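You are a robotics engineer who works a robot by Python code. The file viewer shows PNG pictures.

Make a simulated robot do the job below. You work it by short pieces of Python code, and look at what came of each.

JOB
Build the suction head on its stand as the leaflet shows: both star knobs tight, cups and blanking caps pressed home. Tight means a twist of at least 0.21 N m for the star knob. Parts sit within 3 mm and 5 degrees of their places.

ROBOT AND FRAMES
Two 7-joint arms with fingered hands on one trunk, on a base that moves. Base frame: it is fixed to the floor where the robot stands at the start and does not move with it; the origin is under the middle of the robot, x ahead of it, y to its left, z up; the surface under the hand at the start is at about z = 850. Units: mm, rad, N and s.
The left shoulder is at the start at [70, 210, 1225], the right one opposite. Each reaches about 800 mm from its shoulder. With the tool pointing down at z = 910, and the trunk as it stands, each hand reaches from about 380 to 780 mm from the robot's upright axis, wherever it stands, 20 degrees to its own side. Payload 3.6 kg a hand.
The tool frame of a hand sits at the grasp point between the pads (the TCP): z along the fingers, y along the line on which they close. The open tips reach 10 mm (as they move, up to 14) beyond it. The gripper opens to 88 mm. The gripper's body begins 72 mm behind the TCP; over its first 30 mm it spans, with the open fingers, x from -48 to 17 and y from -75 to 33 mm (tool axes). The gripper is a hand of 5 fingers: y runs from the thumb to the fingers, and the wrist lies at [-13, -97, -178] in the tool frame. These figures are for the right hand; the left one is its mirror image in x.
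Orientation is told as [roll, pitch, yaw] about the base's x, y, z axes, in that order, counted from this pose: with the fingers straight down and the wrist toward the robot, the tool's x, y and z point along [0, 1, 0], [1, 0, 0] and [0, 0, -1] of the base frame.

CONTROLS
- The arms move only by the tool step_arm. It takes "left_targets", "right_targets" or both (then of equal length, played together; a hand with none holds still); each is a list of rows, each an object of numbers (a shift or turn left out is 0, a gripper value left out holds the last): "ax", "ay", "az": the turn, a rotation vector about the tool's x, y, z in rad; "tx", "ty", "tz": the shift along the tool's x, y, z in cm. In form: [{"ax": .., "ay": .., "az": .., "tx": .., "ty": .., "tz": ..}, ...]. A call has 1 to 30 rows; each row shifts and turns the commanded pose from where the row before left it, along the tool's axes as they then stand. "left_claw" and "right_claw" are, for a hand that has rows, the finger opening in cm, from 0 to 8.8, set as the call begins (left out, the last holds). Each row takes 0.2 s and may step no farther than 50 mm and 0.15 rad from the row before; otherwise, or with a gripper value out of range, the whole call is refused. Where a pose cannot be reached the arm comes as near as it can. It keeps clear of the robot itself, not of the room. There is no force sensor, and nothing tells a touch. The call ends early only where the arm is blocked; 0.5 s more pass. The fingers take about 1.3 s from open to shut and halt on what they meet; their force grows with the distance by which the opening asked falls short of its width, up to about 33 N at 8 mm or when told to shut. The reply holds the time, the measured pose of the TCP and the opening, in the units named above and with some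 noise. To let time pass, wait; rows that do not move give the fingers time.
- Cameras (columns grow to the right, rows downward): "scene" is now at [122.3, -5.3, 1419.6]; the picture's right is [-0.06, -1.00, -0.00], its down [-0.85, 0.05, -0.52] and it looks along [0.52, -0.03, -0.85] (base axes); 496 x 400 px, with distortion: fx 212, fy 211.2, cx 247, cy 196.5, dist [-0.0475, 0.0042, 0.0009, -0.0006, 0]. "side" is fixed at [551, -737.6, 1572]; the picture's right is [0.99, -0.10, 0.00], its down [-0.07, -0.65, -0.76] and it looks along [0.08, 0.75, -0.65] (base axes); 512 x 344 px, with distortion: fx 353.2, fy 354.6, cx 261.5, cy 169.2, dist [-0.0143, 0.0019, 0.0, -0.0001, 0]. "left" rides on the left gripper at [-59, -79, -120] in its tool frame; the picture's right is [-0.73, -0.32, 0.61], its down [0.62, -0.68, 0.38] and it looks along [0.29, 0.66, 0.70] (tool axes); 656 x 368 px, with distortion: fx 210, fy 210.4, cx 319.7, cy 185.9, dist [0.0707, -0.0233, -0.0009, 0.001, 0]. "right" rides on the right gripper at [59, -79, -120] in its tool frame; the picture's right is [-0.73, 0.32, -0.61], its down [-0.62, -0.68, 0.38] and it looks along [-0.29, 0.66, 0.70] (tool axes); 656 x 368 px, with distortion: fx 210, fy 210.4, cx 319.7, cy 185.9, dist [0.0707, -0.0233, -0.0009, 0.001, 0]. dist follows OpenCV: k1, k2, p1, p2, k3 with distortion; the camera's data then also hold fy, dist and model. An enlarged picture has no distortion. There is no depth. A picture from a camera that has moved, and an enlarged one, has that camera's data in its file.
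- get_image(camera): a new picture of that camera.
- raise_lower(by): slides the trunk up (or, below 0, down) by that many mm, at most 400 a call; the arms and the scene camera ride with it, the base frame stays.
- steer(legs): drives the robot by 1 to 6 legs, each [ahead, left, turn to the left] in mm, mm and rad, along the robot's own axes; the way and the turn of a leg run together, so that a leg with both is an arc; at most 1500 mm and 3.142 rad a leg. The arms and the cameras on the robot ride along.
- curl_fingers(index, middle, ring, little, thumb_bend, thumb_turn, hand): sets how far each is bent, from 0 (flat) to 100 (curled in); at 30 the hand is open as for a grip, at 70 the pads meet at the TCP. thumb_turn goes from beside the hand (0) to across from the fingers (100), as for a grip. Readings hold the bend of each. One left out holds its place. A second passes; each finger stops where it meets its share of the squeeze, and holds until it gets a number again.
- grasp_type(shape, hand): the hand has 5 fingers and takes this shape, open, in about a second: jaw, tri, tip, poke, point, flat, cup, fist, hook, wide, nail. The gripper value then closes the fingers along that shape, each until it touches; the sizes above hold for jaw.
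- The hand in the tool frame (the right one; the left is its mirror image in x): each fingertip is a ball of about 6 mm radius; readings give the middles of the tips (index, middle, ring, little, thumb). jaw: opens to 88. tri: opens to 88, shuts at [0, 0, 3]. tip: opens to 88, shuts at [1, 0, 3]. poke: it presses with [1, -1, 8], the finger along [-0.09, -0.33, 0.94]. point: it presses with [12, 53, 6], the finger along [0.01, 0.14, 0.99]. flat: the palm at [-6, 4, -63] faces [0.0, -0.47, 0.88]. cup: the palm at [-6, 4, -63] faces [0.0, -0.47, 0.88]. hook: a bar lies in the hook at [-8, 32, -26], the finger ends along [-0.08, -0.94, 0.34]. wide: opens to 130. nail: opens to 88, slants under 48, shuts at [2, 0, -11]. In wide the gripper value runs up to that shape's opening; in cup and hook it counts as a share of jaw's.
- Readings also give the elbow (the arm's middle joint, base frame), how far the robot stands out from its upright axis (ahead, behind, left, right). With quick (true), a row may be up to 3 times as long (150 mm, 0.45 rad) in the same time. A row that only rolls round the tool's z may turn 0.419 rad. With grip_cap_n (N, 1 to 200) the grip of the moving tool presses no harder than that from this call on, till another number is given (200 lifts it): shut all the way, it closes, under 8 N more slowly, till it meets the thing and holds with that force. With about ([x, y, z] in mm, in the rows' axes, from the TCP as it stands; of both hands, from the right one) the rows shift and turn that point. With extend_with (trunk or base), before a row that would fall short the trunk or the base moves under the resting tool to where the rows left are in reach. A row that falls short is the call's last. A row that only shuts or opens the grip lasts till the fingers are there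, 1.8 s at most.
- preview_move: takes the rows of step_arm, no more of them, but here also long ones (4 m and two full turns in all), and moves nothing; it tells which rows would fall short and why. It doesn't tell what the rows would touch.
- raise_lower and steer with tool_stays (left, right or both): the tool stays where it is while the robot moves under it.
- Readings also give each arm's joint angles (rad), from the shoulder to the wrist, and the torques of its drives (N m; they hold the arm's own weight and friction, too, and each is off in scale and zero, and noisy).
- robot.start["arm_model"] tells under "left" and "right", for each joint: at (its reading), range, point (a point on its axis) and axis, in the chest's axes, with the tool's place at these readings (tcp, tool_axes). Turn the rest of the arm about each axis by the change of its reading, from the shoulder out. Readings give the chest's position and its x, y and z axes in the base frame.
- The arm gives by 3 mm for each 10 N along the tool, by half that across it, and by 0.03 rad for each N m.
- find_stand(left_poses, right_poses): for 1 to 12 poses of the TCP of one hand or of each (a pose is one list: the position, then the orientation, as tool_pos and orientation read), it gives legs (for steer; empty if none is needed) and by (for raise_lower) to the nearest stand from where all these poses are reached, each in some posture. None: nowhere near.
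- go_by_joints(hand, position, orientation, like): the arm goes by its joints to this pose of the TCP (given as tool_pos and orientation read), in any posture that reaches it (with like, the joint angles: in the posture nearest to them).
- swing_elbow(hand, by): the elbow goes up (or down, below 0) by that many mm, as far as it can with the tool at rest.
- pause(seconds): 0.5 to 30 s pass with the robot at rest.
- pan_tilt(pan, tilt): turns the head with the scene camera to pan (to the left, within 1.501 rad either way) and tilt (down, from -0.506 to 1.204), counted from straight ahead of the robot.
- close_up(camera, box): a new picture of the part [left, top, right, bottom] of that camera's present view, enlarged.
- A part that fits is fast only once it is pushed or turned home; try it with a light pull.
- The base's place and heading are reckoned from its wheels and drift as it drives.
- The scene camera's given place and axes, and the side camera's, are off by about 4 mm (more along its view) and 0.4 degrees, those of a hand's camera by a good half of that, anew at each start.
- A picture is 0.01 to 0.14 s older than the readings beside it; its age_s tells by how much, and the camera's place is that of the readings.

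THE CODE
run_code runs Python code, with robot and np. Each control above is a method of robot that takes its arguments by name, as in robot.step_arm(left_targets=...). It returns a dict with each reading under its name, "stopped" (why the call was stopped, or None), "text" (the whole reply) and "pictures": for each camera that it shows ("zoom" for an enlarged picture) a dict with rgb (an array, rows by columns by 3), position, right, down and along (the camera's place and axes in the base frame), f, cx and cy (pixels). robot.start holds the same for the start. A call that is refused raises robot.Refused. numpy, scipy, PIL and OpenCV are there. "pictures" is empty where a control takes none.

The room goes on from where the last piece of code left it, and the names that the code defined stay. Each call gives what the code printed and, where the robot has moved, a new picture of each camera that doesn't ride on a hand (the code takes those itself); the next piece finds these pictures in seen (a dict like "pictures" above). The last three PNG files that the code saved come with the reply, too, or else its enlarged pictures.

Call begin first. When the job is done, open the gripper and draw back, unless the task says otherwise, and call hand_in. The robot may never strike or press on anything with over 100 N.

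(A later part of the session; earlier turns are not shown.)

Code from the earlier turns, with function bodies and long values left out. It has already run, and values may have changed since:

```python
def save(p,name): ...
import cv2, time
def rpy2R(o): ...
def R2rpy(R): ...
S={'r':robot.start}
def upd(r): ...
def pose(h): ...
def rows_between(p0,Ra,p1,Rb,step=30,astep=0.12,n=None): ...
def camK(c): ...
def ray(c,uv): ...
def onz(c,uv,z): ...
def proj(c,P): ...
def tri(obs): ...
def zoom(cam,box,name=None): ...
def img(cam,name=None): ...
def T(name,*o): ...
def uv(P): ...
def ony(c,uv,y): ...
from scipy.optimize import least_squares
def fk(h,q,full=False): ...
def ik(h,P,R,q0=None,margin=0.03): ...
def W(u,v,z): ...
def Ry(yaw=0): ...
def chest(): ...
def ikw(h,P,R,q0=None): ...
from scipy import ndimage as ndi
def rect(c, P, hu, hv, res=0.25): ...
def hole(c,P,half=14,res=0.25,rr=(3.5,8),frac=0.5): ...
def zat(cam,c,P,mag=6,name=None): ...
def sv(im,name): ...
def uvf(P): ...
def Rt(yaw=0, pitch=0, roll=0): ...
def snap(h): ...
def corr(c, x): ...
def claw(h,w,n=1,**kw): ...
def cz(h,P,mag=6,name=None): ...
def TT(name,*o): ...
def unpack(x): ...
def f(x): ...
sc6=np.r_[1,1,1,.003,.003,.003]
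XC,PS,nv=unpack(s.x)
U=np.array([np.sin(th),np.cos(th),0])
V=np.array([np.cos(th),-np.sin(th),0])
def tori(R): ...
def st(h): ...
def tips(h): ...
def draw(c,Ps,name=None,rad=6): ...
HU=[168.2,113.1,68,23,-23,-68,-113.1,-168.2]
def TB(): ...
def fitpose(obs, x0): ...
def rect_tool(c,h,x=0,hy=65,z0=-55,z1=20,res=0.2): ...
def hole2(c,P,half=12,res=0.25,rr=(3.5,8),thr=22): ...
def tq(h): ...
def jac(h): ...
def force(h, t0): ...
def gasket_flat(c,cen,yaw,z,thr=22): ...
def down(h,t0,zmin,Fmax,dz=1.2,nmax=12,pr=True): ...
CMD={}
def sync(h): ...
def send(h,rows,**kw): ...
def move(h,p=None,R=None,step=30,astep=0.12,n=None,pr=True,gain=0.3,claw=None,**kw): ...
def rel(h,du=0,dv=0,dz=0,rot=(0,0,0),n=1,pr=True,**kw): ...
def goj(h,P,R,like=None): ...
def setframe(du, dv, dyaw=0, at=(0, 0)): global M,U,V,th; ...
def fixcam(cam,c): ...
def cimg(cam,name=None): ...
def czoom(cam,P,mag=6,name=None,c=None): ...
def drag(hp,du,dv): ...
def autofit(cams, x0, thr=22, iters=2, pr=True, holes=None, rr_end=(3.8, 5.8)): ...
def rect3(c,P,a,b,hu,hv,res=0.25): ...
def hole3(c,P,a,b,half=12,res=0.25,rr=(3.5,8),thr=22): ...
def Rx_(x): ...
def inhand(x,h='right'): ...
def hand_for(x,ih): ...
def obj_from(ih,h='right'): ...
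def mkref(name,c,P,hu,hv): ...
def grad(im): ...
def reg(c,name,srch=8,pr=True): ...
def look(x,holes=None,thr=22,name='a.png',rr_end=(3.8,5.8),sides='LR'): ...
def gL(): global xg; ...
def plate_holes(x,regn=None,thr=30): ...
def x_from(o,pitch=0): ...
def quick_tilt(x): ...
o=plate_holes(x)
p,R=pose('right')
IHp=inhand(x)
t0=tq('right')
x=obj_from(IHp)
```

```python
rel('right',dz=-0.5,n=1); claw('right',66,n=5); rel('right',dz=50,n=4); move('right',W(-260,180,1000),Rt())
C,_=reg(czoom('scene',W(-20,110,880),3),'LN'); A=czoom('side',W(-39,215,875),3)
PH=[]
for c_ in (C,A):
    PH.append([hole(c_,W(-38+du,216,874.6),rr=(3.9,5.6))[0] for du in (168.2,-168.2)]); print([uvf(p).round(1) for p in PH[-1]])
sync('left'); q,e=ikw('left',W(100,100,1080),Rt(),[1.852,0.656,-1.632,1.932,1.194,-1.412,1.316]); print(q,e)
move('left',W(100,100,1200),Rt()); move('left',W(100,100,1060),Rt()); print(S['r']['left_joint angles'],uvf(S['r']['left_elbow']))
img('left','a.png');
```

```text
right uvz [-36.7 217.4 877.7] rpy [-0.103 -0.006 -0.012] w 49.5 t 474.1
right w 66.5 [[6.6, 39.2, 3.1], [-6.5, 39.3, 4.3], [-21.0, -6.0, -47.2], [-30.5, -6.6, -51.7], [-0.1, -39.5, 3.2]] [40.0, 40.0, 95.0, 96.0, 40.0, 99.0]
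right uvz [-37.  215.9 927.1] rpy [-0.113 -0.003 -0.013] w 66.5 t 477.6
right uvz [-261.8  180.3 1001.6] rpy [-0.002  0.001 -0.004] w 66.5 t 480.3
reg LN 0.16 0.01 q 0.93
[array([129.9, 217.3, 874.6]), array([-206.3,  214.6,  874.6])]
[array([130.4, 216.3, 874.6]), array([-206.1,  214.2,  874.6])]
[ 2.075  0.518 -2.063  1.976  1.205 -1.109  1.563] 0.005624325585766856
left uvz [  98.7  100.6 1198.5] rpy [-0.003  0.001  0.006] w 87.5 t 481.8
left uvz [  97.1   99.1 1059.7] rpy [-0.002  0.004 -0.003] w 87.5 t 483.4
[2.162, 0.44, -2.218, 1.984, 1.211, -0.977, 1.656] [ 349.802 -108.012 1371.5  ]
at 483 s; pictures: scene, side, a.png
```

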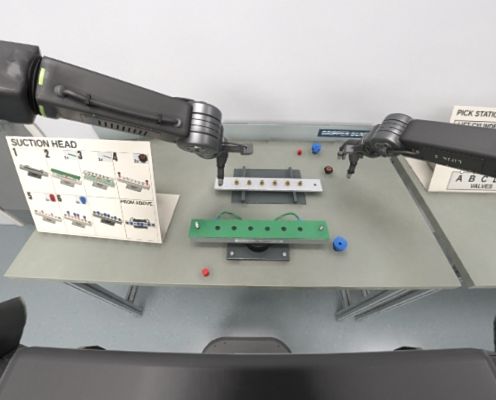

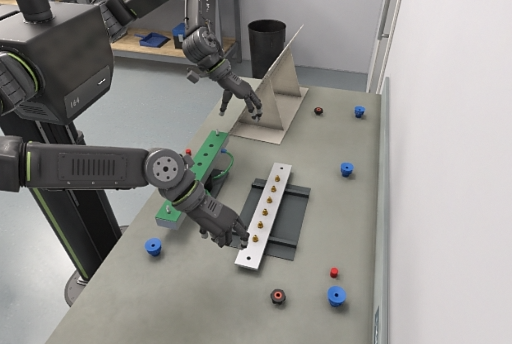

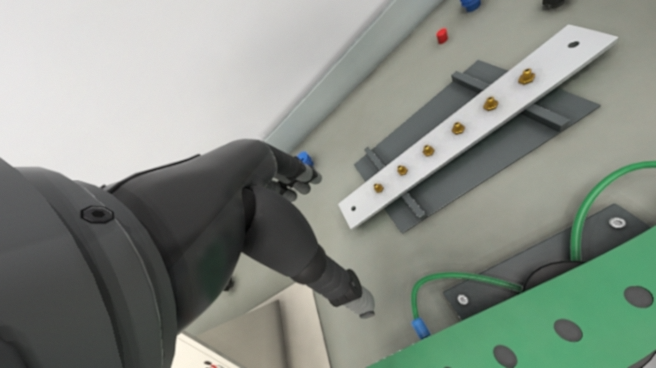

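```python
xg,PF=autofit([C,czoom('side',W(0,0,930),3)],[0,0,929.5,0,0,0],holes=HU[1:7])
KP=[PF((du,0,0)) for du in HU[1:7]]+[W(130.2,216.8,874.6),W(-206.2,214.4,874.6)]
CL=[]
for (u_,v_,z_,y_,pi_,ro_) in [(100,30,1060,0,0,0),(130,0,1020,0,0,0),(120,20,1030,-0.5,0,0),(60,20,1030,0.4,0,0),(100,0,1040,0,0.25,0),(80,0,1040,0,0,0.25),(150,150,1000,0,0,0),(130,215,960,0,0,0)]:
    move('left',W(u_,v_,z_),Rt(y_,pi_,ro_),pr=False); upd(robot.pause(seconds=0.5)); CL.append(img('left'))
ob=[]
for i,c in enumerate(CL):
    for j,P in enumerate(KP):
        u_=proj(c,P)
        if not(8<u_[0]<648 and 8<u_[1]<360) or np.dot(P-c['position'],c['along'])<50: continue
        b=hole(c,P,half=15,rr=(5.7,7.3) if j<6 else (4,5.7))
        if b is not None: ob.append((i,j,proj(c,b[0])))
def f(x):
    nv=x[6:].reshape(-1,6); cs=[corr(c,x[:6]+nv[i]) for i,c in enumerate(CL)]
    return np.r_[np.ravel([(proj(cs[i],KP[j])-u_)/0.3 for i,j,u_ in ob]),x[:3]/2.5,x[3:6]/.005,(nv[:,:3]/0.7).ravel(),(nv[:,3:]/0.002).ravel()]
s=least_squares(f,np.zeros(6+6*len(CL)),loss='soft_l1',x_scale=np.tile(sc6,len(CL)+1))
XC['l']=s.x[:6].copy(); print(len(ob),s.x[:3],s.x[3:6]*1000,s.fun[:2*len(ob)].std()*0.3,s.x[6:].reshape(-1,6).std(0))
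upd(robot.grasp_type(shape='tip',hand='left')); claw('left',66,n=4); st('left')
draw(czoom('left',pose('left')[0],2.5),tips('left')[[0,4]],'a.png');draw(czoom('side',pose('left')[0],6),tips('left')[[0,4]],'b.png');
```

```text
pose [  0.371   0.188 930.739   0.005   0.      0.005] n [6, 1] maxres 0.21
42 [-2.227 -1.073  2.733] [8.281 1.497 1.104] 0.09139897676494373 [0.397 0.283 0.502 0.001 0.    0.   ]
left w 66.2 [[-0.3, 39.3, 2.4], [7.3, -2.6, -40.1], [21.5, -5.5, -45.9], [31.1, -6.1, -52.1], [0.4, -40.3, 2.6]] [40.0, 93.0, 95.0, 96.0, 39.0, 100.0]
left uvz [128.9 214.4 959.5] rpy [0.003 0.004 0.   ] w 66.2 t 501.3
at 501 s; pictures: scene, side, a.png, b.png
```

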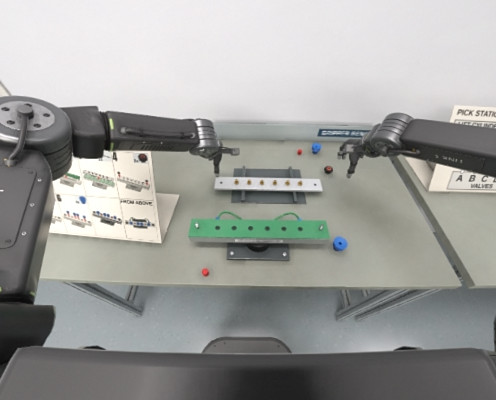

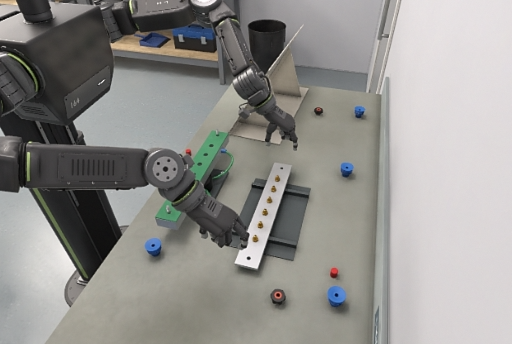

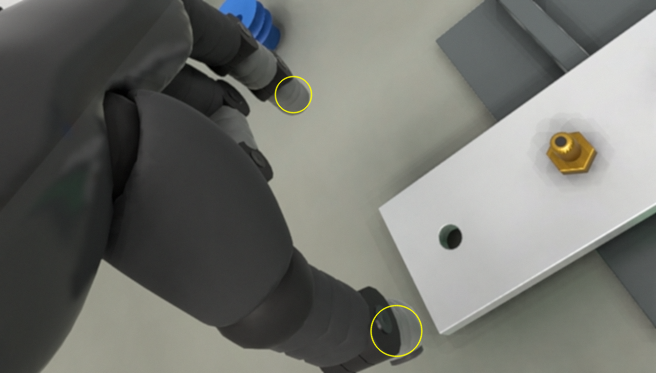

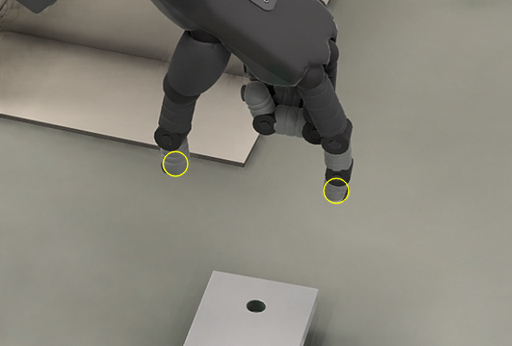

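```python
def move2(L=None,Rr=None,step=10,astep=0.08,n=None,gain=0.0,pr=True,**kw):
    tg={'left':L,'right':Rr}; nn=1
    for h in tg:
        if h not in CMD: sync(h)
        if tg[h] is None: tg[h]=CMD[h]
        nn=max(nn,len(rows_between(*CMD[h],*tg[h],step,astep)))
    if n: nn=n
    rows={h:rows_between(*CMD[h],*tg[h],n=nn) for h in tg}
    for i in range(0,nn,30):
        r=upd(robot.step_arm(left_targets=rows['left'][i:i+30],right_targets=rows['right'][i:i+30],**kw))
        short=[l for l in r['text'].split('\n') if 'out of reach' in l or 'short' in l or 'blocked' in l]
        if r['stopped'] or short: print('!!',short); sync('left'); sync('right'); return False
    for h in tg: CMD[h]=(tg[h][0]+gain*(pose(h)[0]-tg[h][0]),tg[h][1])
    if pr: st('left'); st('right')
    return True
def rel2(dl,dr=None,**kw):
    if dr is None: dr=dl
    f=lambda h,d:(CMD[h][0]+d[0]*U+d[1]*V+np.array([0,0,d[2]]),CMD[h][1])
    return move2(f('left',dl),f('right',dr),**kw)
def settle(h,tgt,tol=0.8,n=4):
    for i in range(n):
        e=np.array(tgt)-uvf(pose(h)[0])
        if np.abs(e).max()<tol: break
        rel(h,*(0.6*e),n=2,pr=False)
    st(h)
upd(robot.grasp_type(shape='tip',hand='right')); claw('right',65,n=4)
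yp=-2.4/336.4
gl=np.array([140,216.9,873.2]); gr=np.array([-216,214.3,873.2])
move2((W(*gl)+[0,0,40],Rt(yp)),(W(*gr)+[0,0,40],Rt(yp)),step=15,gain=0.3)
move2((W(*gl),Rt(yp)),(W(*gr),Rt(yp)),step=5,gain=0.3)
settle('left',gl); settle('right',gr)
for h in ('left','right'): print(h,[uvf(t).round(1) for t in tips(h)[[0,4]]])
HL=czoom('left',W(*gl),2.5); HR=czoom('right',W(*gr),2.5)
draw(HL,tips('left')[[0,4]],'a.png');draw(HR,tips('right')[[0,4]],'b.png');
for c_,P in ((HL,W(130.2,216.8,874.6)),(HR,W(-206.2,214.4,874.6))):
    b=hole(c_,P,half=9,rr=(4,5.7)); print(None if b is None else (uvf(b[0]),b[1]))
```

```text
right w 65.8 [[-0.6, 37.9, 3.3], [-7.0, -2.5, -39.2], [-21.0, -6.0, -47.2], [-30.0, -6.9, -51.9], [-0.6, -39.2, 2.6]] [40.0, 93.0, 95.0, 96.0, 39.0, 100.0]
left uvz [140.7 215.3 914.2] rpy [0.003 0.004 0.   ] w 66.2 t 507.3
right uvz [-214.7  212.8  913.9] rpy [-0.002  0.001 -0.004] w 66.1 t 507.3
left uvz [141.2 217.6 874. ] rpy [-0.003 -0.003 -0.002] w 66.2 t 509.5
right uvz [-215.8  215.   873.8] rpy [-0.002  0.003 -0.004] w 66.1 t 509.5
left uvz [139.7 216.7 872.5] rpy [-0.003 -0.003 -0.002] w 66.2 t 510.7
right uvz [-215.9  215.1  874. ] rpy [-0.002  0.001 -0.004] w 66.1 t 510.7
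left [array([139.3, 256. , 870.2]), array([140.1, 176.4, 869.8])]
right [array([-216.7,  253. ,  870.7]), array([-216.4,  175.9,  871.4])]
(array([129.098, 217.84 , 874.6  ]), np.float64(4.141128483656565))
(array([-207.335,  215.213,  874.6  ]), np.float64(4.716132239143891))
at 511 s; pictures: scene, side, a.png, b.png
```

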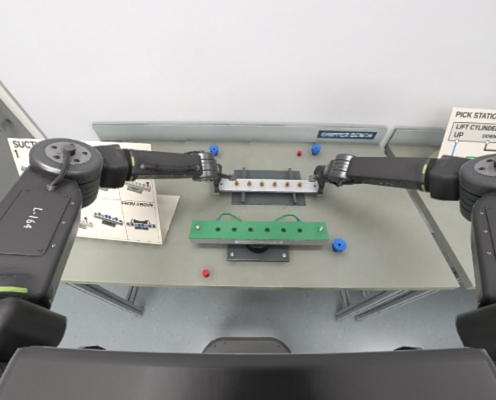

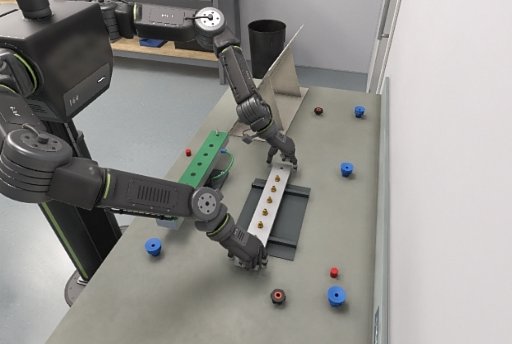

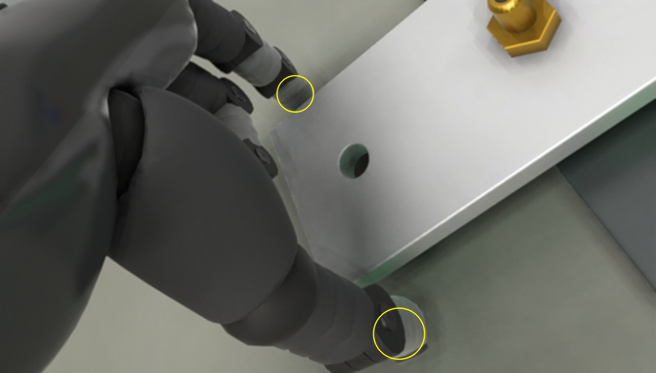

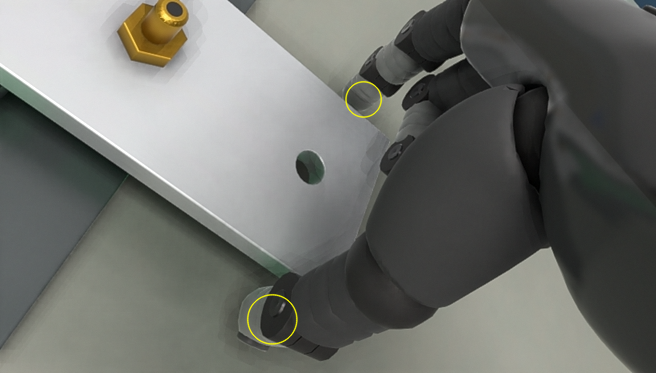

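```python
rel('right',dz=-1.2,n=2)
move2(n=8,left_claw=4.5,right_claw=4.5,grip_cap_n=7); move2(n=5,left_claw=4.5,right_claw=4.5,grip_cap_n=16)
def both(name,PL,PR):
    HL=czoom('left',PL,2.5); HR=czoom('right',PR,2.5)
    sv(np.hstack([draw(HL,tips('left')[[0,4]]),draw(HR,tips('right')[[0,4]])]),name); return HL,HR
both('a.png',pose('left')[0],pose('right')[0])
rel2((0,0,11),n=6); upd(robot.pause(seconds=1))
both('b.png',pose('left')[0],pose('right')[0]); czoom('side',W(-39,215,885),3,'c.png');
```

```text
right uvz [-214.4  213.6  874.4] rpy [-0.002  0.001 -0.004] w 66.1 t 511.3
left uvz [139.8 216.9 872.3] rpy [-0.003 -0.001 -0.002] w 51.8 t 513.7
right uvz [-214.5  213.9  874.2] rpy [-0.002  0.001 -0.004] w 51.4 t 513.7
left uvz [139.4 216.9 872.3] rpy [-0.002 -0.002 -0.004] w 48.4 t 515.4
right uvz [-214.1  213.6  874.2] rpy [-0.002  0.003 -0.002] w 49.4 t 515.4
left uvz [138.4 218.1 883.8] rpy [ 0.001 -0.002 -0.005] w 49.5 t 518.0
right uvz [-214.7  215.1  883.2] rpy [-0.002  0.003 -0.006] w 49.5 t 518.0
at 519 s; pictures: scene, side, a.png, b.png, c.png
```

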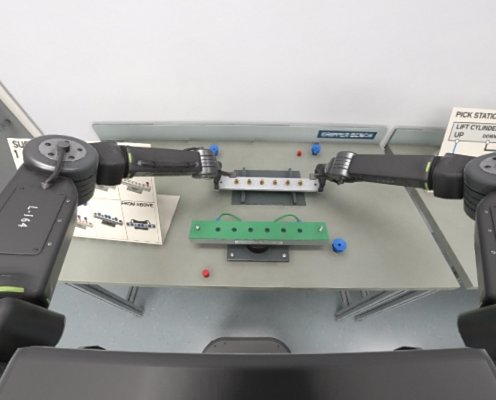

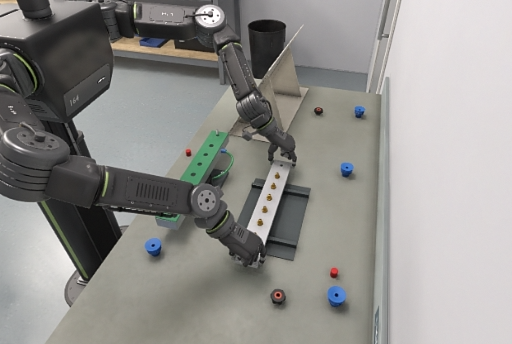

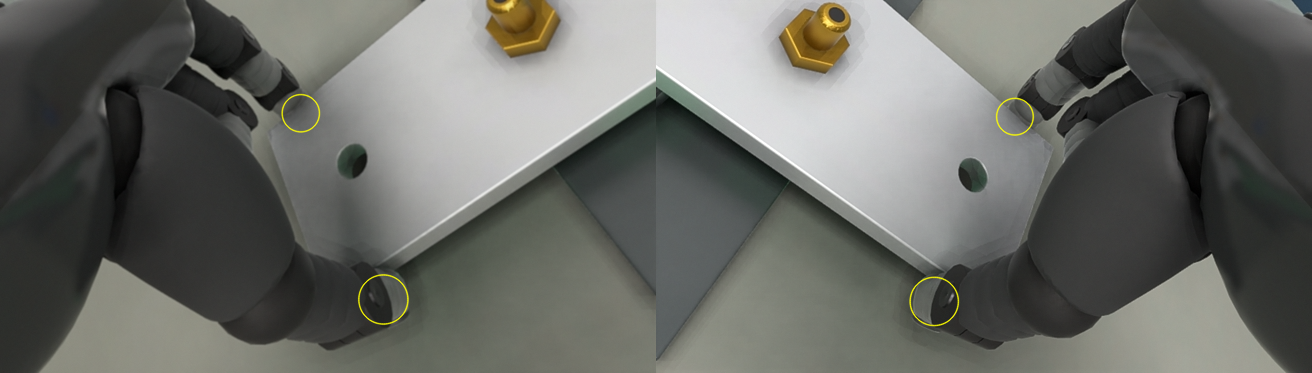

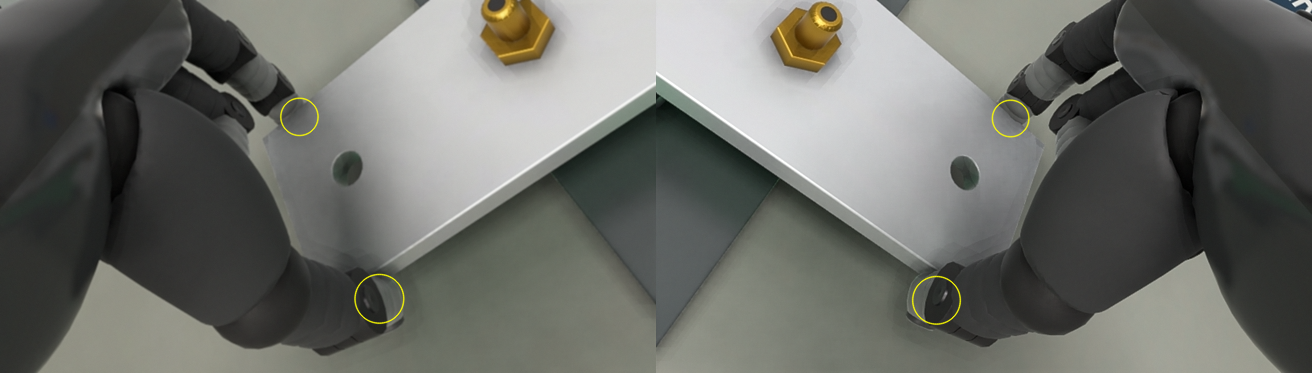

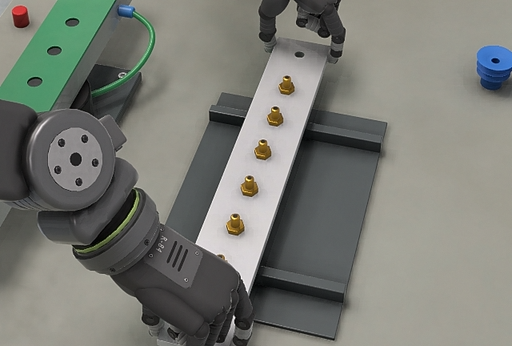

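```python
def shift(h,d): return (CMD[h][0]+d[0]*U+d[1]*V+np.array([0,0,d[2]]),CMD[h][1])
rows={}
for h,d in (('left',(38,-216.8,0)),('right',(38,-214.4,0))):
    a=CMD[h]; b=shift(h,(0,0,95)); c_=(b[0]+d[0]*U+d[1]*V,b[1]); e=(c_[0]-[0,0,45],c_[1])
    rows[h]=rows_between(*a,*b,n=4)+rows_between(*b,*c_,n=8)+rows_between(*c_,*e,n=3)
print(robot.preview_move(left_targets=rows['left'],right_targets=rows['right'])['text'])
rel2((0,0,95),step=7); upd(robot.pause(seconds=0.5))
both('b.png',pose('left')[0],pose('right')[0]);
```

```text
every row is in reach
left fingertips at the last pose, as now bent (base frame): [[540.0, 185.0, 930.0], [512.0, 203.0, 982.0], [516.0, 216.0, 988.0], [518.0, 226.0, 992.0], [482.0, 208.0, 930.0]]
right fingertips at the last pose, as now bent (base frame): [[412.0, -146.0, 930.0], [380.0, -141.0, 983.0], [372.0, -153.0, 988.0], [368.0, -162.0, 992.0], [353.0, -124.0, 930.0]]
left uvz [138.5 217.2 979.1] rpy [-0.002 -0.004 -0.002] w 47.0 t 522.4
right uvz [-214.9  214.7  978.4] rpy [-0.002  0.003 -0.006] w 49.8 t 522.4
at 523 s; pictures: scene, side, b.png
```

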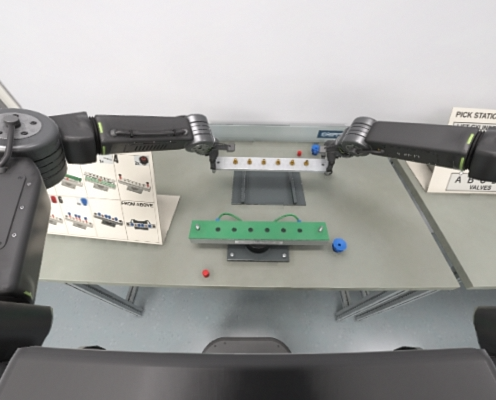

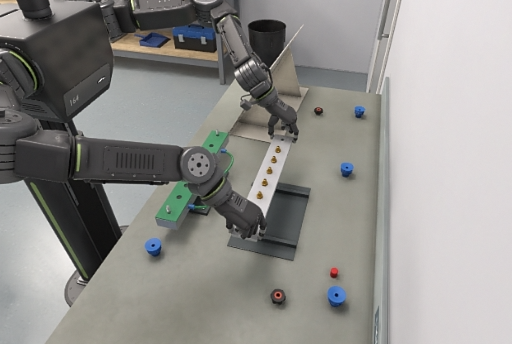

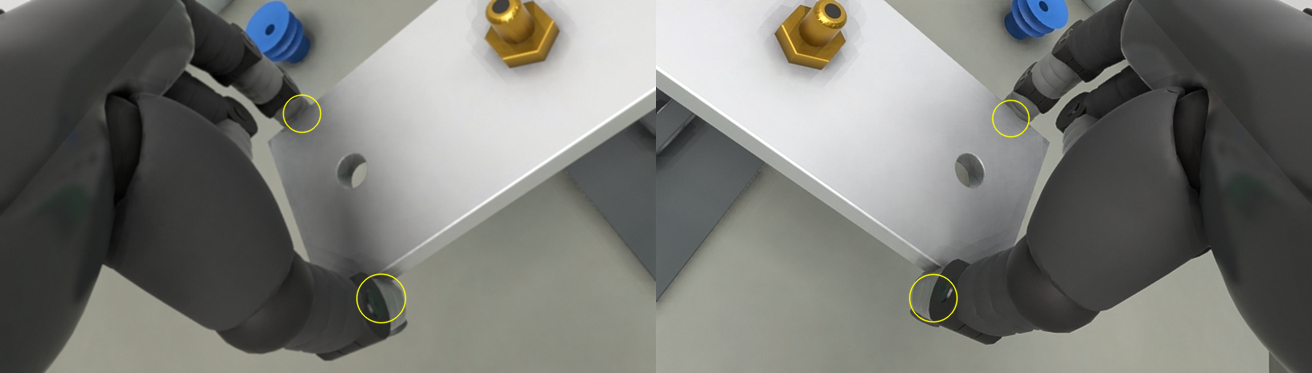

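```python
rel2((38,-166.8,-8),(38,-164.4,-8),step=9); upd(robot.pause(seconds=0.5))
HL,HR=both('b.png',W(165,25,965),W(-165,25,965)); print(S['r']['left_joint angles'],S['r']['right_joint angles'])
print(proj(HL,W(168.1,0,952.6)),proj(HR,W(-168.1,0,952.6)))
C,_=reg(czoom('scene',W(0,20,950),3.6,'a.png'),'LN'); A=czoom('side',W(0,50,975),3.3,'c.png')
```

```text
left uvz [176.2  48.9 971.7] rpy [-0.001  0.    -0.009] w 49.8 t 527.5
right uvz [-177.4   51.7  969.9] rpy [-0.002  0.002 -0.003] w 49.8 t 527.5
[1.775, 0.833, -2.089, 2.229, 0.747, -1.15, 1.646] [1.834, 1.035, -2.166, 2.251, -2.402, 1.07, -1.616]
[395.568 295.996] [263.566 294.967]
reg LN 0.03 -0.01 q 0.97
at 528 s; pictures: scene, side, b.png, a.png, c.png
```

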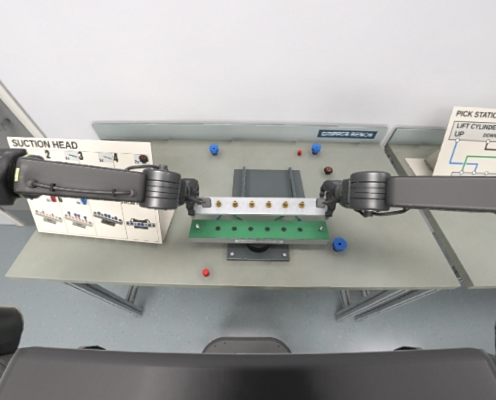

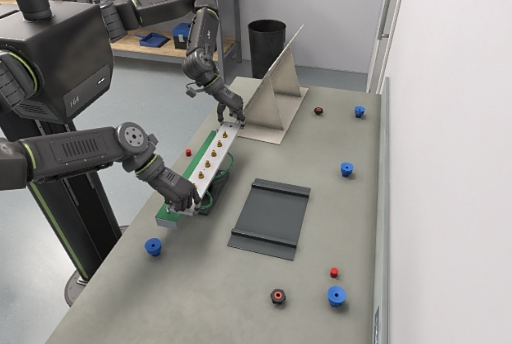

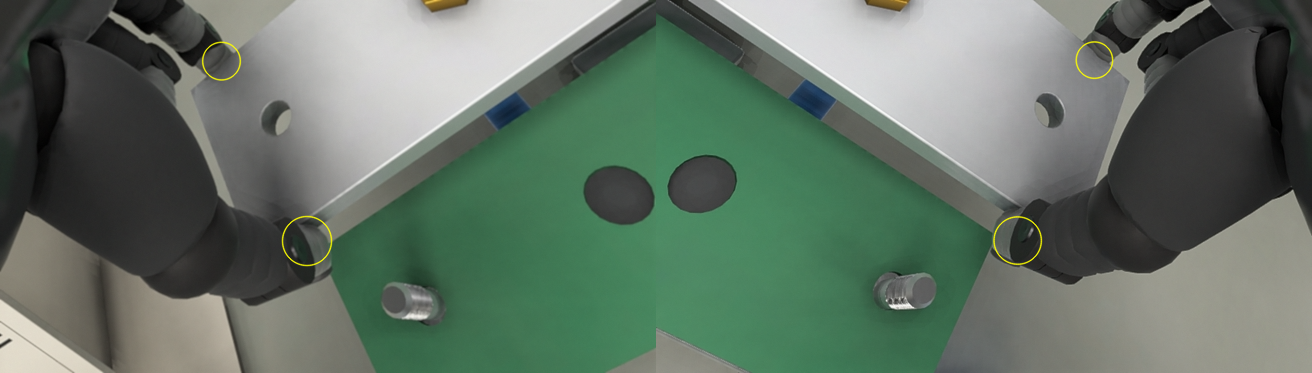

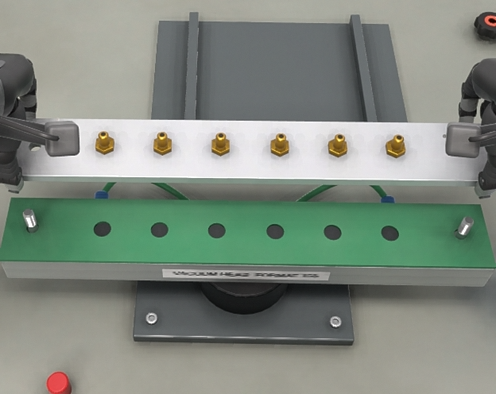

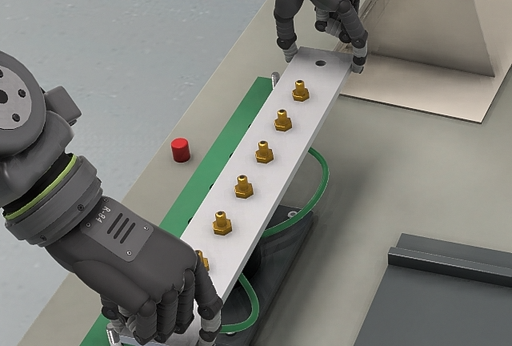

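```python
NP=[TT('nip',(C,a),(A,b)) for a,b in zip([(103,134),(162,135),(221,135),(280,136),(340,137)],[(300,83),(281,113),(262,145),(242,179),(220,215)])]
N_=np.array([uvf(p) for p in NP]); co=np.linalg.lstsq(np.c_[np.ones(5),HU[1:6]],N_,rcond=None)[0]
hl=co[0]+168.2*co[1]-[0,0,14.6]; hr=co[0]-168.2*co[1]-[0,0,14.6]; print('from nipples',hl,hr)
print('left hole side+hand',uvf(tri([(A,(320,63)),(HL,(276,118))])[0]))
sl=uvf(onz(HL,(394,301),952.6)); sr=uvf(onz(HR,(266,290),952.6)); print('studs in hand cams',sl,sr)
print('holes in hand cams',uvf(onz(HL,(276,118),hl[2])),uvf(onz(HR,(393,110),hr[2])))
```

```text
nip [111.3  48.8 988.9] [0.3 0.3]
nip [ 65.8  48.5 988.9] [0.7 0.7]
nip [ 20.4  49.1 988.9] [0.9 0.9]
nip [-24.6  49.6 988.5] [0.7 0.7]
nip [-70.1  49.7 988.8] [0.2 0.2]
from nipples [166.152  48.232 974.401] [-170.294   50.338  973.972]
left hole side+hand [167.205  46.791 973.162]
studs in hand cams [169.045  -0.743 952.6  ] [-168.075    1.195  952.6  ]
holes in hand cams [166.835  46.124 974.401] [-169.626   51.17   973.972]
at 528 s; pictures: none, as the robot has not moved
```

```python
pL0=uvf(pose('left')[0]); pR0=uvf(pose('right')[0])
tL=pL0+[1.7,-47.3,-10.5]; tR=pR0+[1.7,-50.1,-10.3]
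rel2((1.7,-47.3,-4),(1.7,-50.1,-4),step=6); rel2((0,0,-6.5),(0,0,-6.3),step=2); upd(robot.pause(seconds=0.5))
print(uvf(pose('left')[0])-tL,uvf(pose('right')[0])-tR)
def ends(z,name='b.png'):
    HL=czoom('left',W(168.1,0,z),6); HR=czoom('right',W(-168.1,0,z),6); ims=[]
    for c_,P in ((HL,W(168.1,0,952.6)),(HR,W(-168.1,0,952.6))): ims.append(np.asarray(c_['rgb']))
    sv(np.hstack(ims),name); return HL,HR
HL,HR=ends(960)
C,_=reg(czoom('scene',W(0,0,950),3.6,'a.png'),'LN'); A=czoom('side',W(0,0,965),3.3,'c.png')
```

```text
left uvz [178.9   0.8 968. ] rpy [-0.001  0.    -0.009] w 49.7 t 530.3
right uvz [-175.4    1.4  967.8] rpy [-0.002  0.002 -0.003] w 49.8 t 530.3
left uvz [178.5   1.1 960.4] rpy [-0.001  0.    -0.009] w 49.7 t 531.5
right uvz [-176.7    1.4  961.4] rpy [-0.002  0.004 -0.003] w 49.8 t 531.5
[ 0.874 -0.383 -1.   ] [0.242 0.517 0.3  ]
reg LN -0.02 -0.06 q 0.96
at 532 s; pictures: scene, side, b.png, a.png, c.png
```

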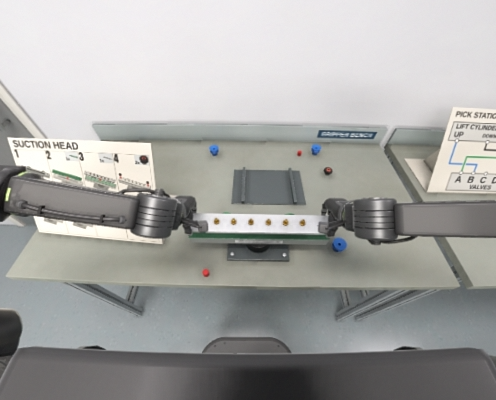

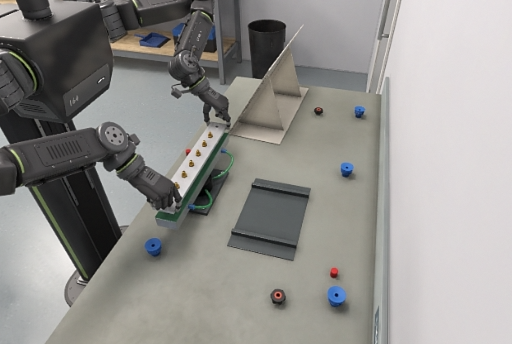

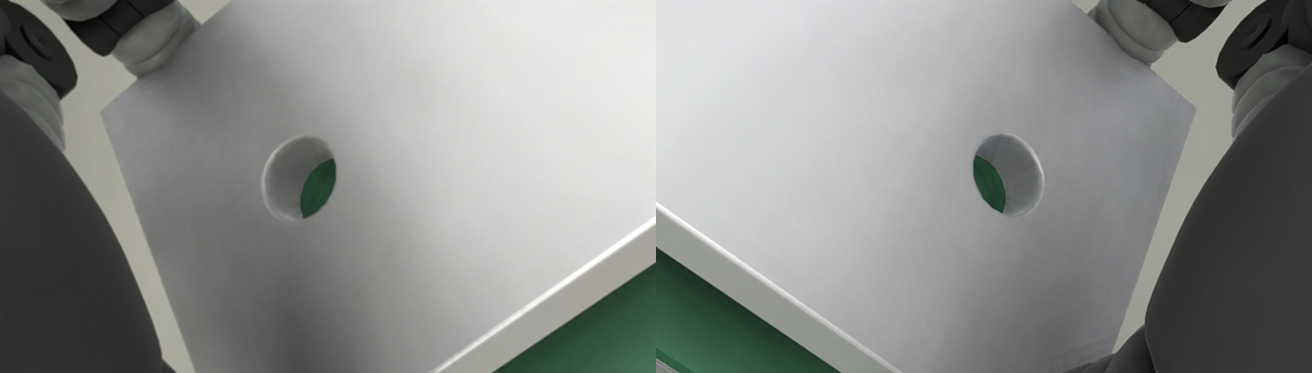

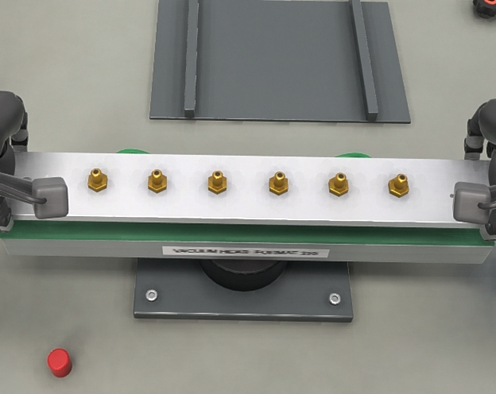

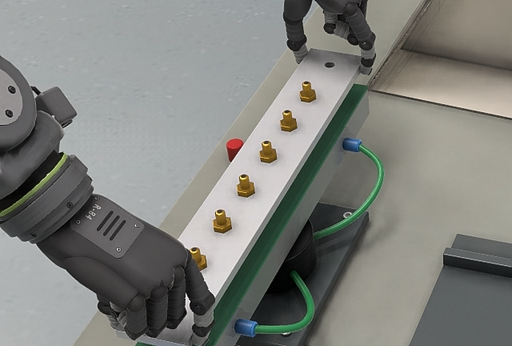

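```python
def darkspot(c,px,r=4):
    g=cv2.GaussianBlur(np.asarray(c['rgb']).astype(np.float32).sum(2),(0,0),0.8); x,y=int(px[0]),int(px[1])
    sub=cv2.resize(g[y-r:y+r+1,x-r:x+r+1],None,fx=8,fy=8,interpolation=cv2.INTER_CUBIC); yy,xx=np.mgrid[:sub.shape[0],:sub.shape[1]]
    sub=sub+1e4*(np.hypot(xx-(r+.5)*8,yy-(r+.5)*8)>2.3*8); j,i=np.unravel_index(sub.argmin(),sub.shape); return np.array([x-r+(i+.5)/8-.5,y-r+(j+.5)/8-.5])
N_=np.array([uvf(tri([(C,darkspot(C,a)),(A,darkspot(A,b))])[0]) for a,b in zip([(96,172),(157,174),(218,175),(279,176),(341,177),(402,178)],[(307,84),(288,114),(267,145),(245,178),(221,214),(196,251)])]); print(N_)
co=np.linalg.lstsq(np.c_[np.ones(6),HU[1:7]],N_,rcond=None)[0]
hl=co[0]+168.2*co[1]-[0,0,14.6]; hr=co[0]-168.2*co[1]-[0,0,14.6]; print('from nipples',hl,hr)
print('hand cams',uvf(onz(HL,(299,178),hl[2])),uvf(onz(HR,(353,175),hr[2])))
```

```text
[[ 113.134    0.348  980.266]
 [  68.191    1.026  979.497]
 [  22.291    2.075  976.371]
 [ -22.687    0.971  979.754]
 [ -68.788    2.4    976.503]
 [-112.63     0.822  979.777]]
from nipples [168.089   0.704 964.944] [-168.252    1.843  963.246]
hand cams [169.101   0.387 964.944] [-169.137    1.465  963.246]
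at 532 s; pictures: none, as the robot has not moved
```

```python
rel2((0,-0.4,-1.5),(0,-0.9,-2),n=2); tl=tq('left'); tr=tq('right')
for i in range(4):
    rel2((0,0,-2.5),n=3); Fl=force('left',tl); Fr=force('right',tr); print('   F',Fl,Fr)
    if max(Fl[2],Fr[2])>4: break
HL,HR=ends(952); czoom('side',W(0,0,955),3.3,'c.png');
```

```text
left uvz [179.3   0.6 959.4] rpy [-0.001  0.    -0.009] w 49.7 t 533.0
right uvz [-175.6    0.8  958.6] rpy [-0.002  0.002 -0.003] w 49.8 t 533.0
left uvz [179.5   0.6 957.8] rpy [-0.001  0.    -0.009] w 49.5 t 533.8
right uvz [-176.3    0.4  957.9] rpy [-0.002  0.002 -0.003] w 49.5 t 533.8
   F [ 0.8 -1.7  2.2] [-0.2  1.  -0.8]
left uvz [177.5   1.  954.9] rpy [-0.001  0.    -0.009] w 49.5 t 535.1
right uvz [-177.3   -0.5  954.4] rpy [-0.002  0.002 -0.003] w 49.7 t 535.1
   F [ 1.7 -0.8  1.1] [-0.6  2.1 -1.5]
left uvz [179.2   0.6 953. ] rpy [-0.001  0.    -0.009] w 49.6 t 536.0
right uvz [-176.3    0.5  951.8] rpy [-0.002  0.002 -0.003] w 49.7 t 536.0
   F [-0.2 -1.   0.7] [ 1.   2.4 -1.3]
left uvz [177.6  -0.6 950.2] rpy [-0.001  0.    -0.009] w 49.6 t 537.0
right uvz [-174.8   -0.7  949. ] rpy [-0.002  0.002 -0.003] w 49.7 t 537.0
   F [ 1.   0.3 -0.7] [-0.4  2.2 -0.5]
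at 537 s; pictures: scene, side, b.png, c.png
```

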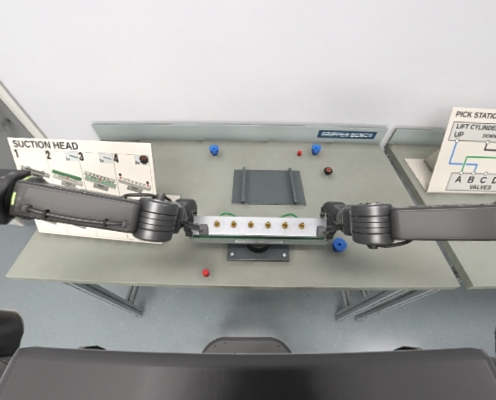

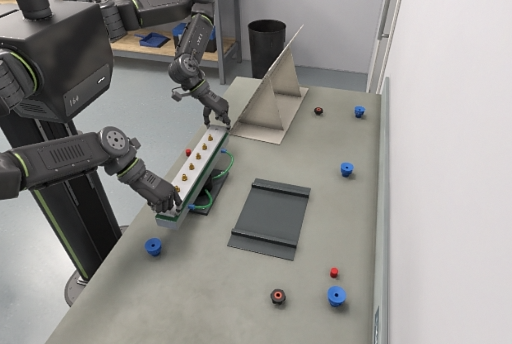

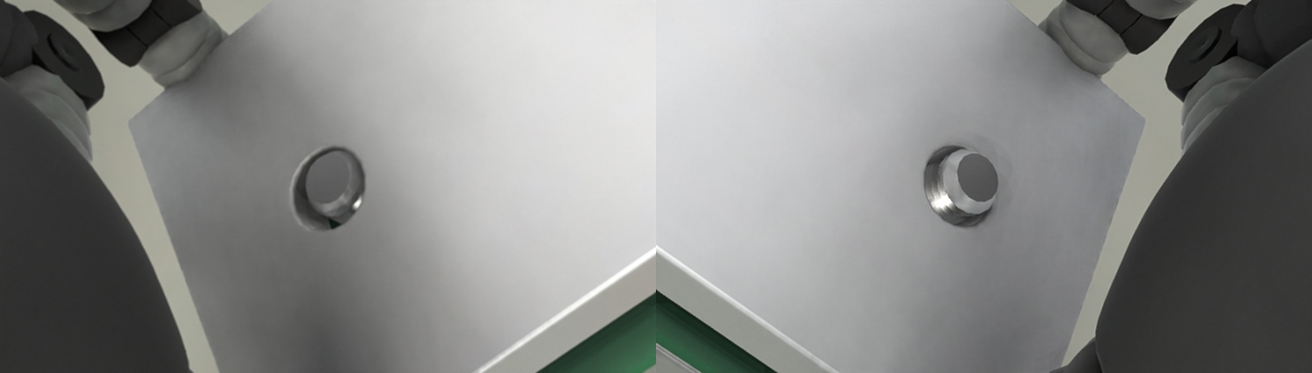

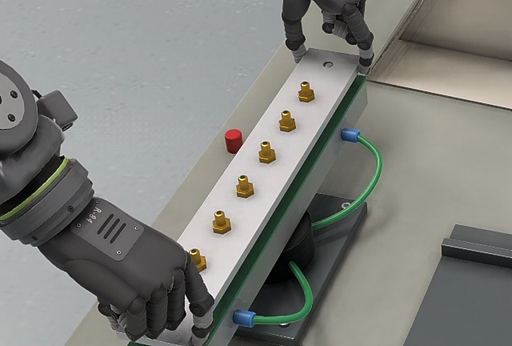

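```python
rel2((0,0,-3),(0,0,-1.5),n=3)
for i in range(8):
    rel2((0,0,-2),n=3); Fl=force('left',tl); Fr=force('right',tr); print('   F',Fl,Fr)
    if min(Fl[2],Fr[2])>3.5 or max(Fl[2],Fr[2])>9: break
both('b.png',pose('left')[0],pose('right')[0]); czoom('side',W(0,0,945),3.3,'c.png'); czoom('scene',W(0,0,935),3.6,'a.png');
```

```text
left uvz [178.4   0.7 946.9] rpy [-0.001  0.    -0.009] w 49.6 t 538.1
right uvz [-177.    -0.   947.6] rpy [-0.002  0.002 -0.003] w 49.7 t 538.1
left uvz [179.2   1.9 944.5] rpy [-0.001  0.    -0.009] w 49.8 t 539.2
right uvz [-176.6   -0.1  947.1] rpy [-0.002  0.002 -0.003] w 49.7 t 539.2
   F [ 0.1 -0.6  0.9] [ 0.3  2.5 -1.9]
left uvz [179.1   0.1 942.8] rpy [-0.001  0.    -0.009] w 49.8 t 540.1
right uvz [-177.     0.5  943.6] rpy [-0.002  0.002 -0.003] w 49.7 t 540.1
   F [ 0.9 -0.4  0.1] [-0.5  0.9 -1.8]
left uvz [178.2   0.8 941. ] rpy [-0.001  0.    -0.009] w 49.8 t 540.8
right uvz [-175.8    0.4  941.8] rpy [-0.002  0.002 -0.003] w 49.7 t 540.8
   F [ 1.5 -1.5  1.2] [-0.9  0.5 -1. ]
left uvz [177.9   1.5 938.2] rpy [-0.001  0.    -0.009] w 49.8 t 541.7
right uvz [-176.4   -0.3  940.2] rpy [-0.002  0.002 -0.003] w 49.7 t 541.7
   F [ 1.3 -0.8  0.6] [-0.6  1.1 -1.8]
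left uvz [179.9   1.2 936. ] rpy [-0.001  0.    -0.009] w 49.8 t 542.7
right uvz [-176.9    0.9  937.7] rpy [-0.002  0.002 -0.003] w 49.7 t 542.7
   F [-0.3  0.1 -0.4] [ 0.1  0.7 -1.4]
left uvz [177.7   1.3 935.5] rpy [-0.001 -0.001 -0.009] w 49.1 t 543.7
right uvz [-176.6    0.   935.7] rpy [-0.002  0.001 -0.003] w 49.7 t 543.7
   F [1.1 1.7 3.4] [-0.3  1.6  0.1]
left uvz [177.9   1.3 935. ] rpy [-0.002 -0.004 -0.009] w 48.9 t 544.6
right uvz [-176.7    0.1  935.2] rpy [-0.003  0.    -0.004] w 49.3 t 544.6
   F [-0.3  0.2  6.7] [-0.2  1.5  4.3]
at 545 s; pictures: scene, side, b.png, c.png, a.png
```

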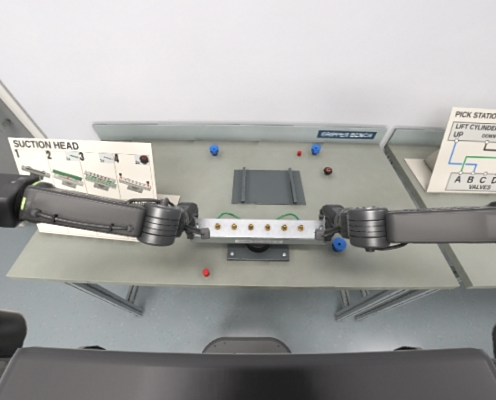

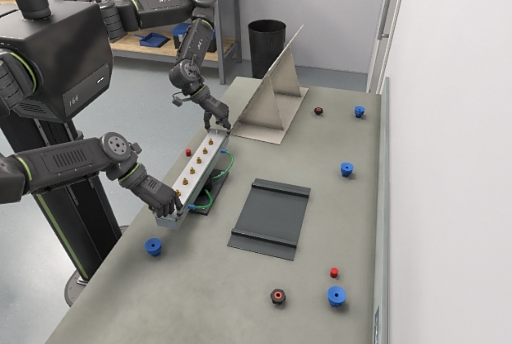

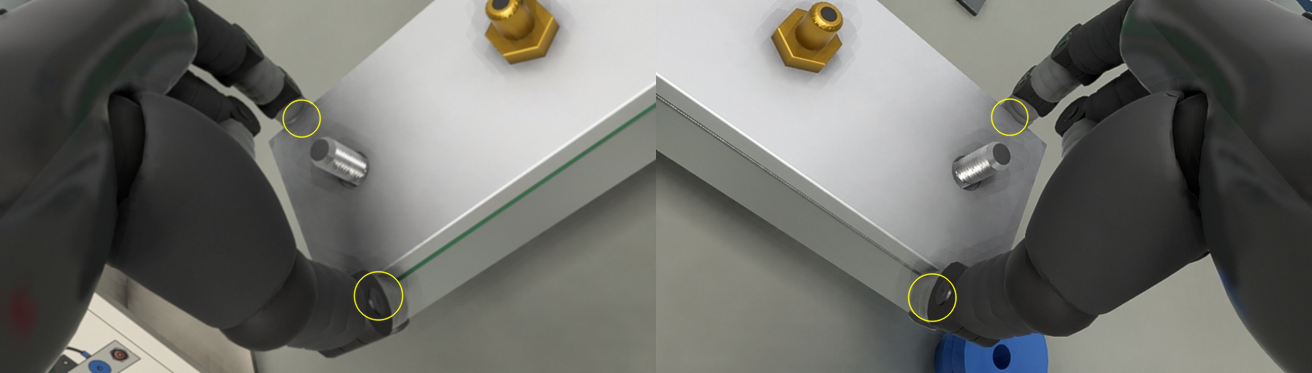

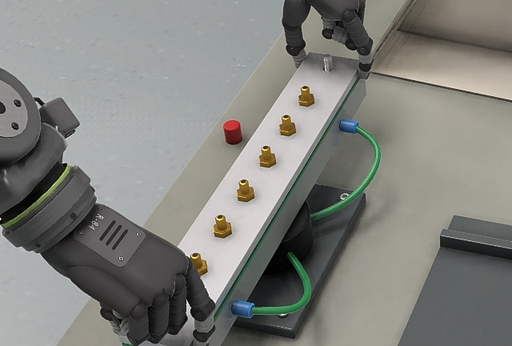

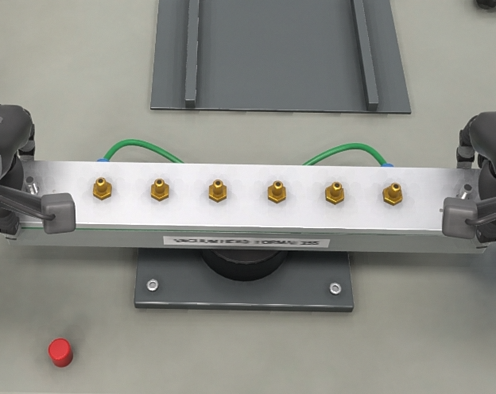

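```python
rel2((0,0,1.2),n=2,pr=False); move2(n=5,left_claw=6.8,right_claw=6.8,grip_cap_n=30)
rel2((0,0,70),step=12)
move2((W(200,-30,1200),Rt()),(W(-330,220,1000),Rt()),step=30,gain=0.3)
c=cimg('scene'); sL2=czoom('scene',W(168,0,940),6,c=c); sR2=czoom('scene',W(-168,0,940),6,c=c)
sv(np.hstack([sL2['rgb'],sR2['rgb']]),'a.png'); d=cimg('side'); dL=czoom('side',W(168,0,935),6,c=d); dR=czoom('side',W(-168,0,935),6,c=d); sv(np.hstack([dL['rgb'],dR['rgb']]),'b.png')
K1=czoom('right',W(-281,305,865),6,'c.png')
```

```text
left uvz [179.3   1.8 934. ] rpy [-0.001  0.    -0.011] w 69.0 t 548.0
right uvz [-177.     0.6  934.4] rpy [-0.002  0.002 -0.004] w 70.4 t 548.0
left uvz [ 177.6    0.7 1002.3] rpy [-0.001  0.    -0.011] w 69.0 t 550.3
right uvz [-176.8    0.3 1004.7] rpy [-0.002  0.002 -0.004] w 70.4 t 550.3
left uvz [ 199.7  -32.  1198.6] rpy [-0.004 -0.003  0.   ] w 69.1 t 552.6
right uvz [-329.9  222.2 1000.3] rpy [ 0.     0.004 -0.004] w 70.4 t 552.6
at 553 s; pictures: scene, side, a.png, b.png, c.png
```

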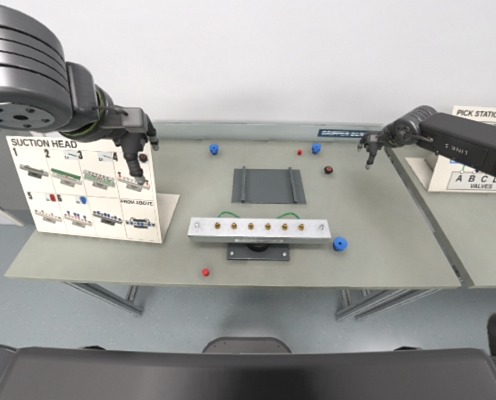

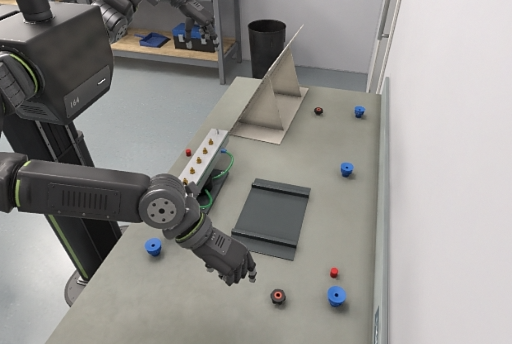

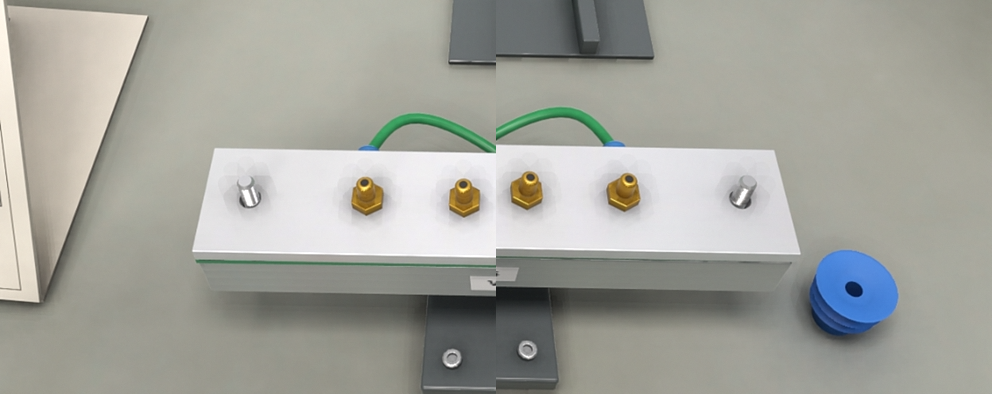

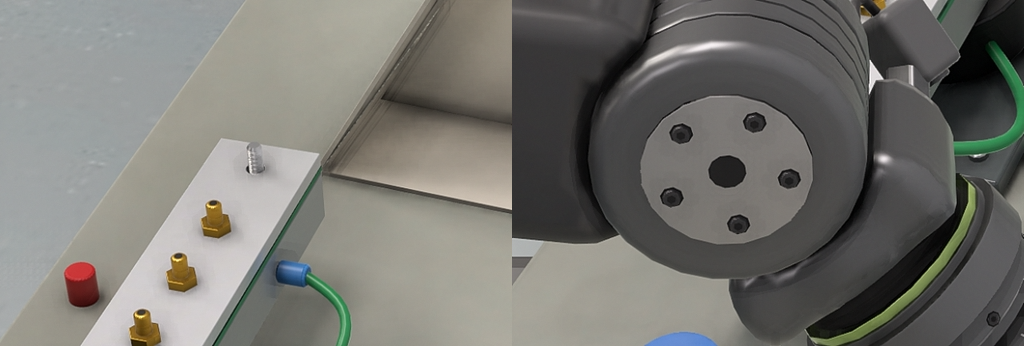

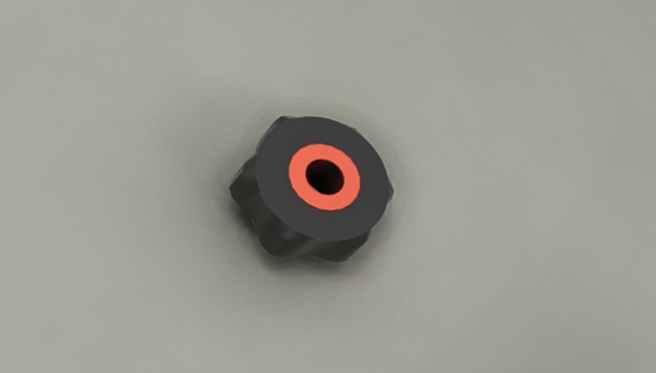

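```python
K2=czoom('side',W(-281,305,865),6); K3=czoom('scene',W(-281,305,865),6); K4=czoom('side',W(494,276,865),6)
def red(c,P,r=14,z=None):
    # centre of the orange ring
    im,X=rect(c,P,r+10,r+10,0.2); f=im.astype(int); m=(f[...,0]>f[...,1]+45)&(f[...,0]>f[...,2]+45)
    lab,n=ndi.label(m); i=1+np.argmax([(lab==k).sum() for k in range(1,n+1)]); mm=ndi.binary_fill_holes(lab==i)
    cen=X[mm].mean(0); return proj(c,cen),np.sqrt(mm.sum()/np.pi)*0.2
ob=[(c_,red(c_,W(-281,305,870))[0]) for c_ in (K1,K2,K3)]
KA=TT('knobA',*ob); print([red(c_,KA)[1] for c_ in (K1,K2,K3)])
def up(c,P,hw=60,k=4):
    u_=proj(c,P).astype(int); im=np.asarray(c['rgb']); im=np.pad(im,((hw,hw),(hw,hw),(0,0)))[u_[1]:u_[1]+2*hw,u_[0]:u_[0]+2*hw]
    return np.clip(255*(cv2.resize(im,None,fx=k,fy=k,interpolation=cv2.INTER_CUBIC)/255.)**0.6,0,255).astype(np.uint8)
sv(np.hstack([up(K2,KA-[0,0,8],50),up(K3,KA-[0,0,8],50),up(K4,W(494,276,862),50)]),'a.png')
sv(np.clip(255*(rect(K1,KA,25,25,0.1)[0]/255.)**0.5,0,255).astype(np.uint8),'b.png')
print(K2['f']/np.dot(KA-K2['position'],K2['along']),K4['f']/np.dot(W(494,276,862)-K4['position'],K4['along']),uvf(K1['position']))
```

```text
knobA [-278.3  302.7  871.4] [1.4 0.8 1. ]
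[np.float64(8.194550237159602), np.float64(8.171989606048168), np.float64(8.531024110683424)]
2.7683205583746373 1.5814884667522193 [-271.378  141.341 1124.529]
at 553 s; pictures: a.png, b.png
```

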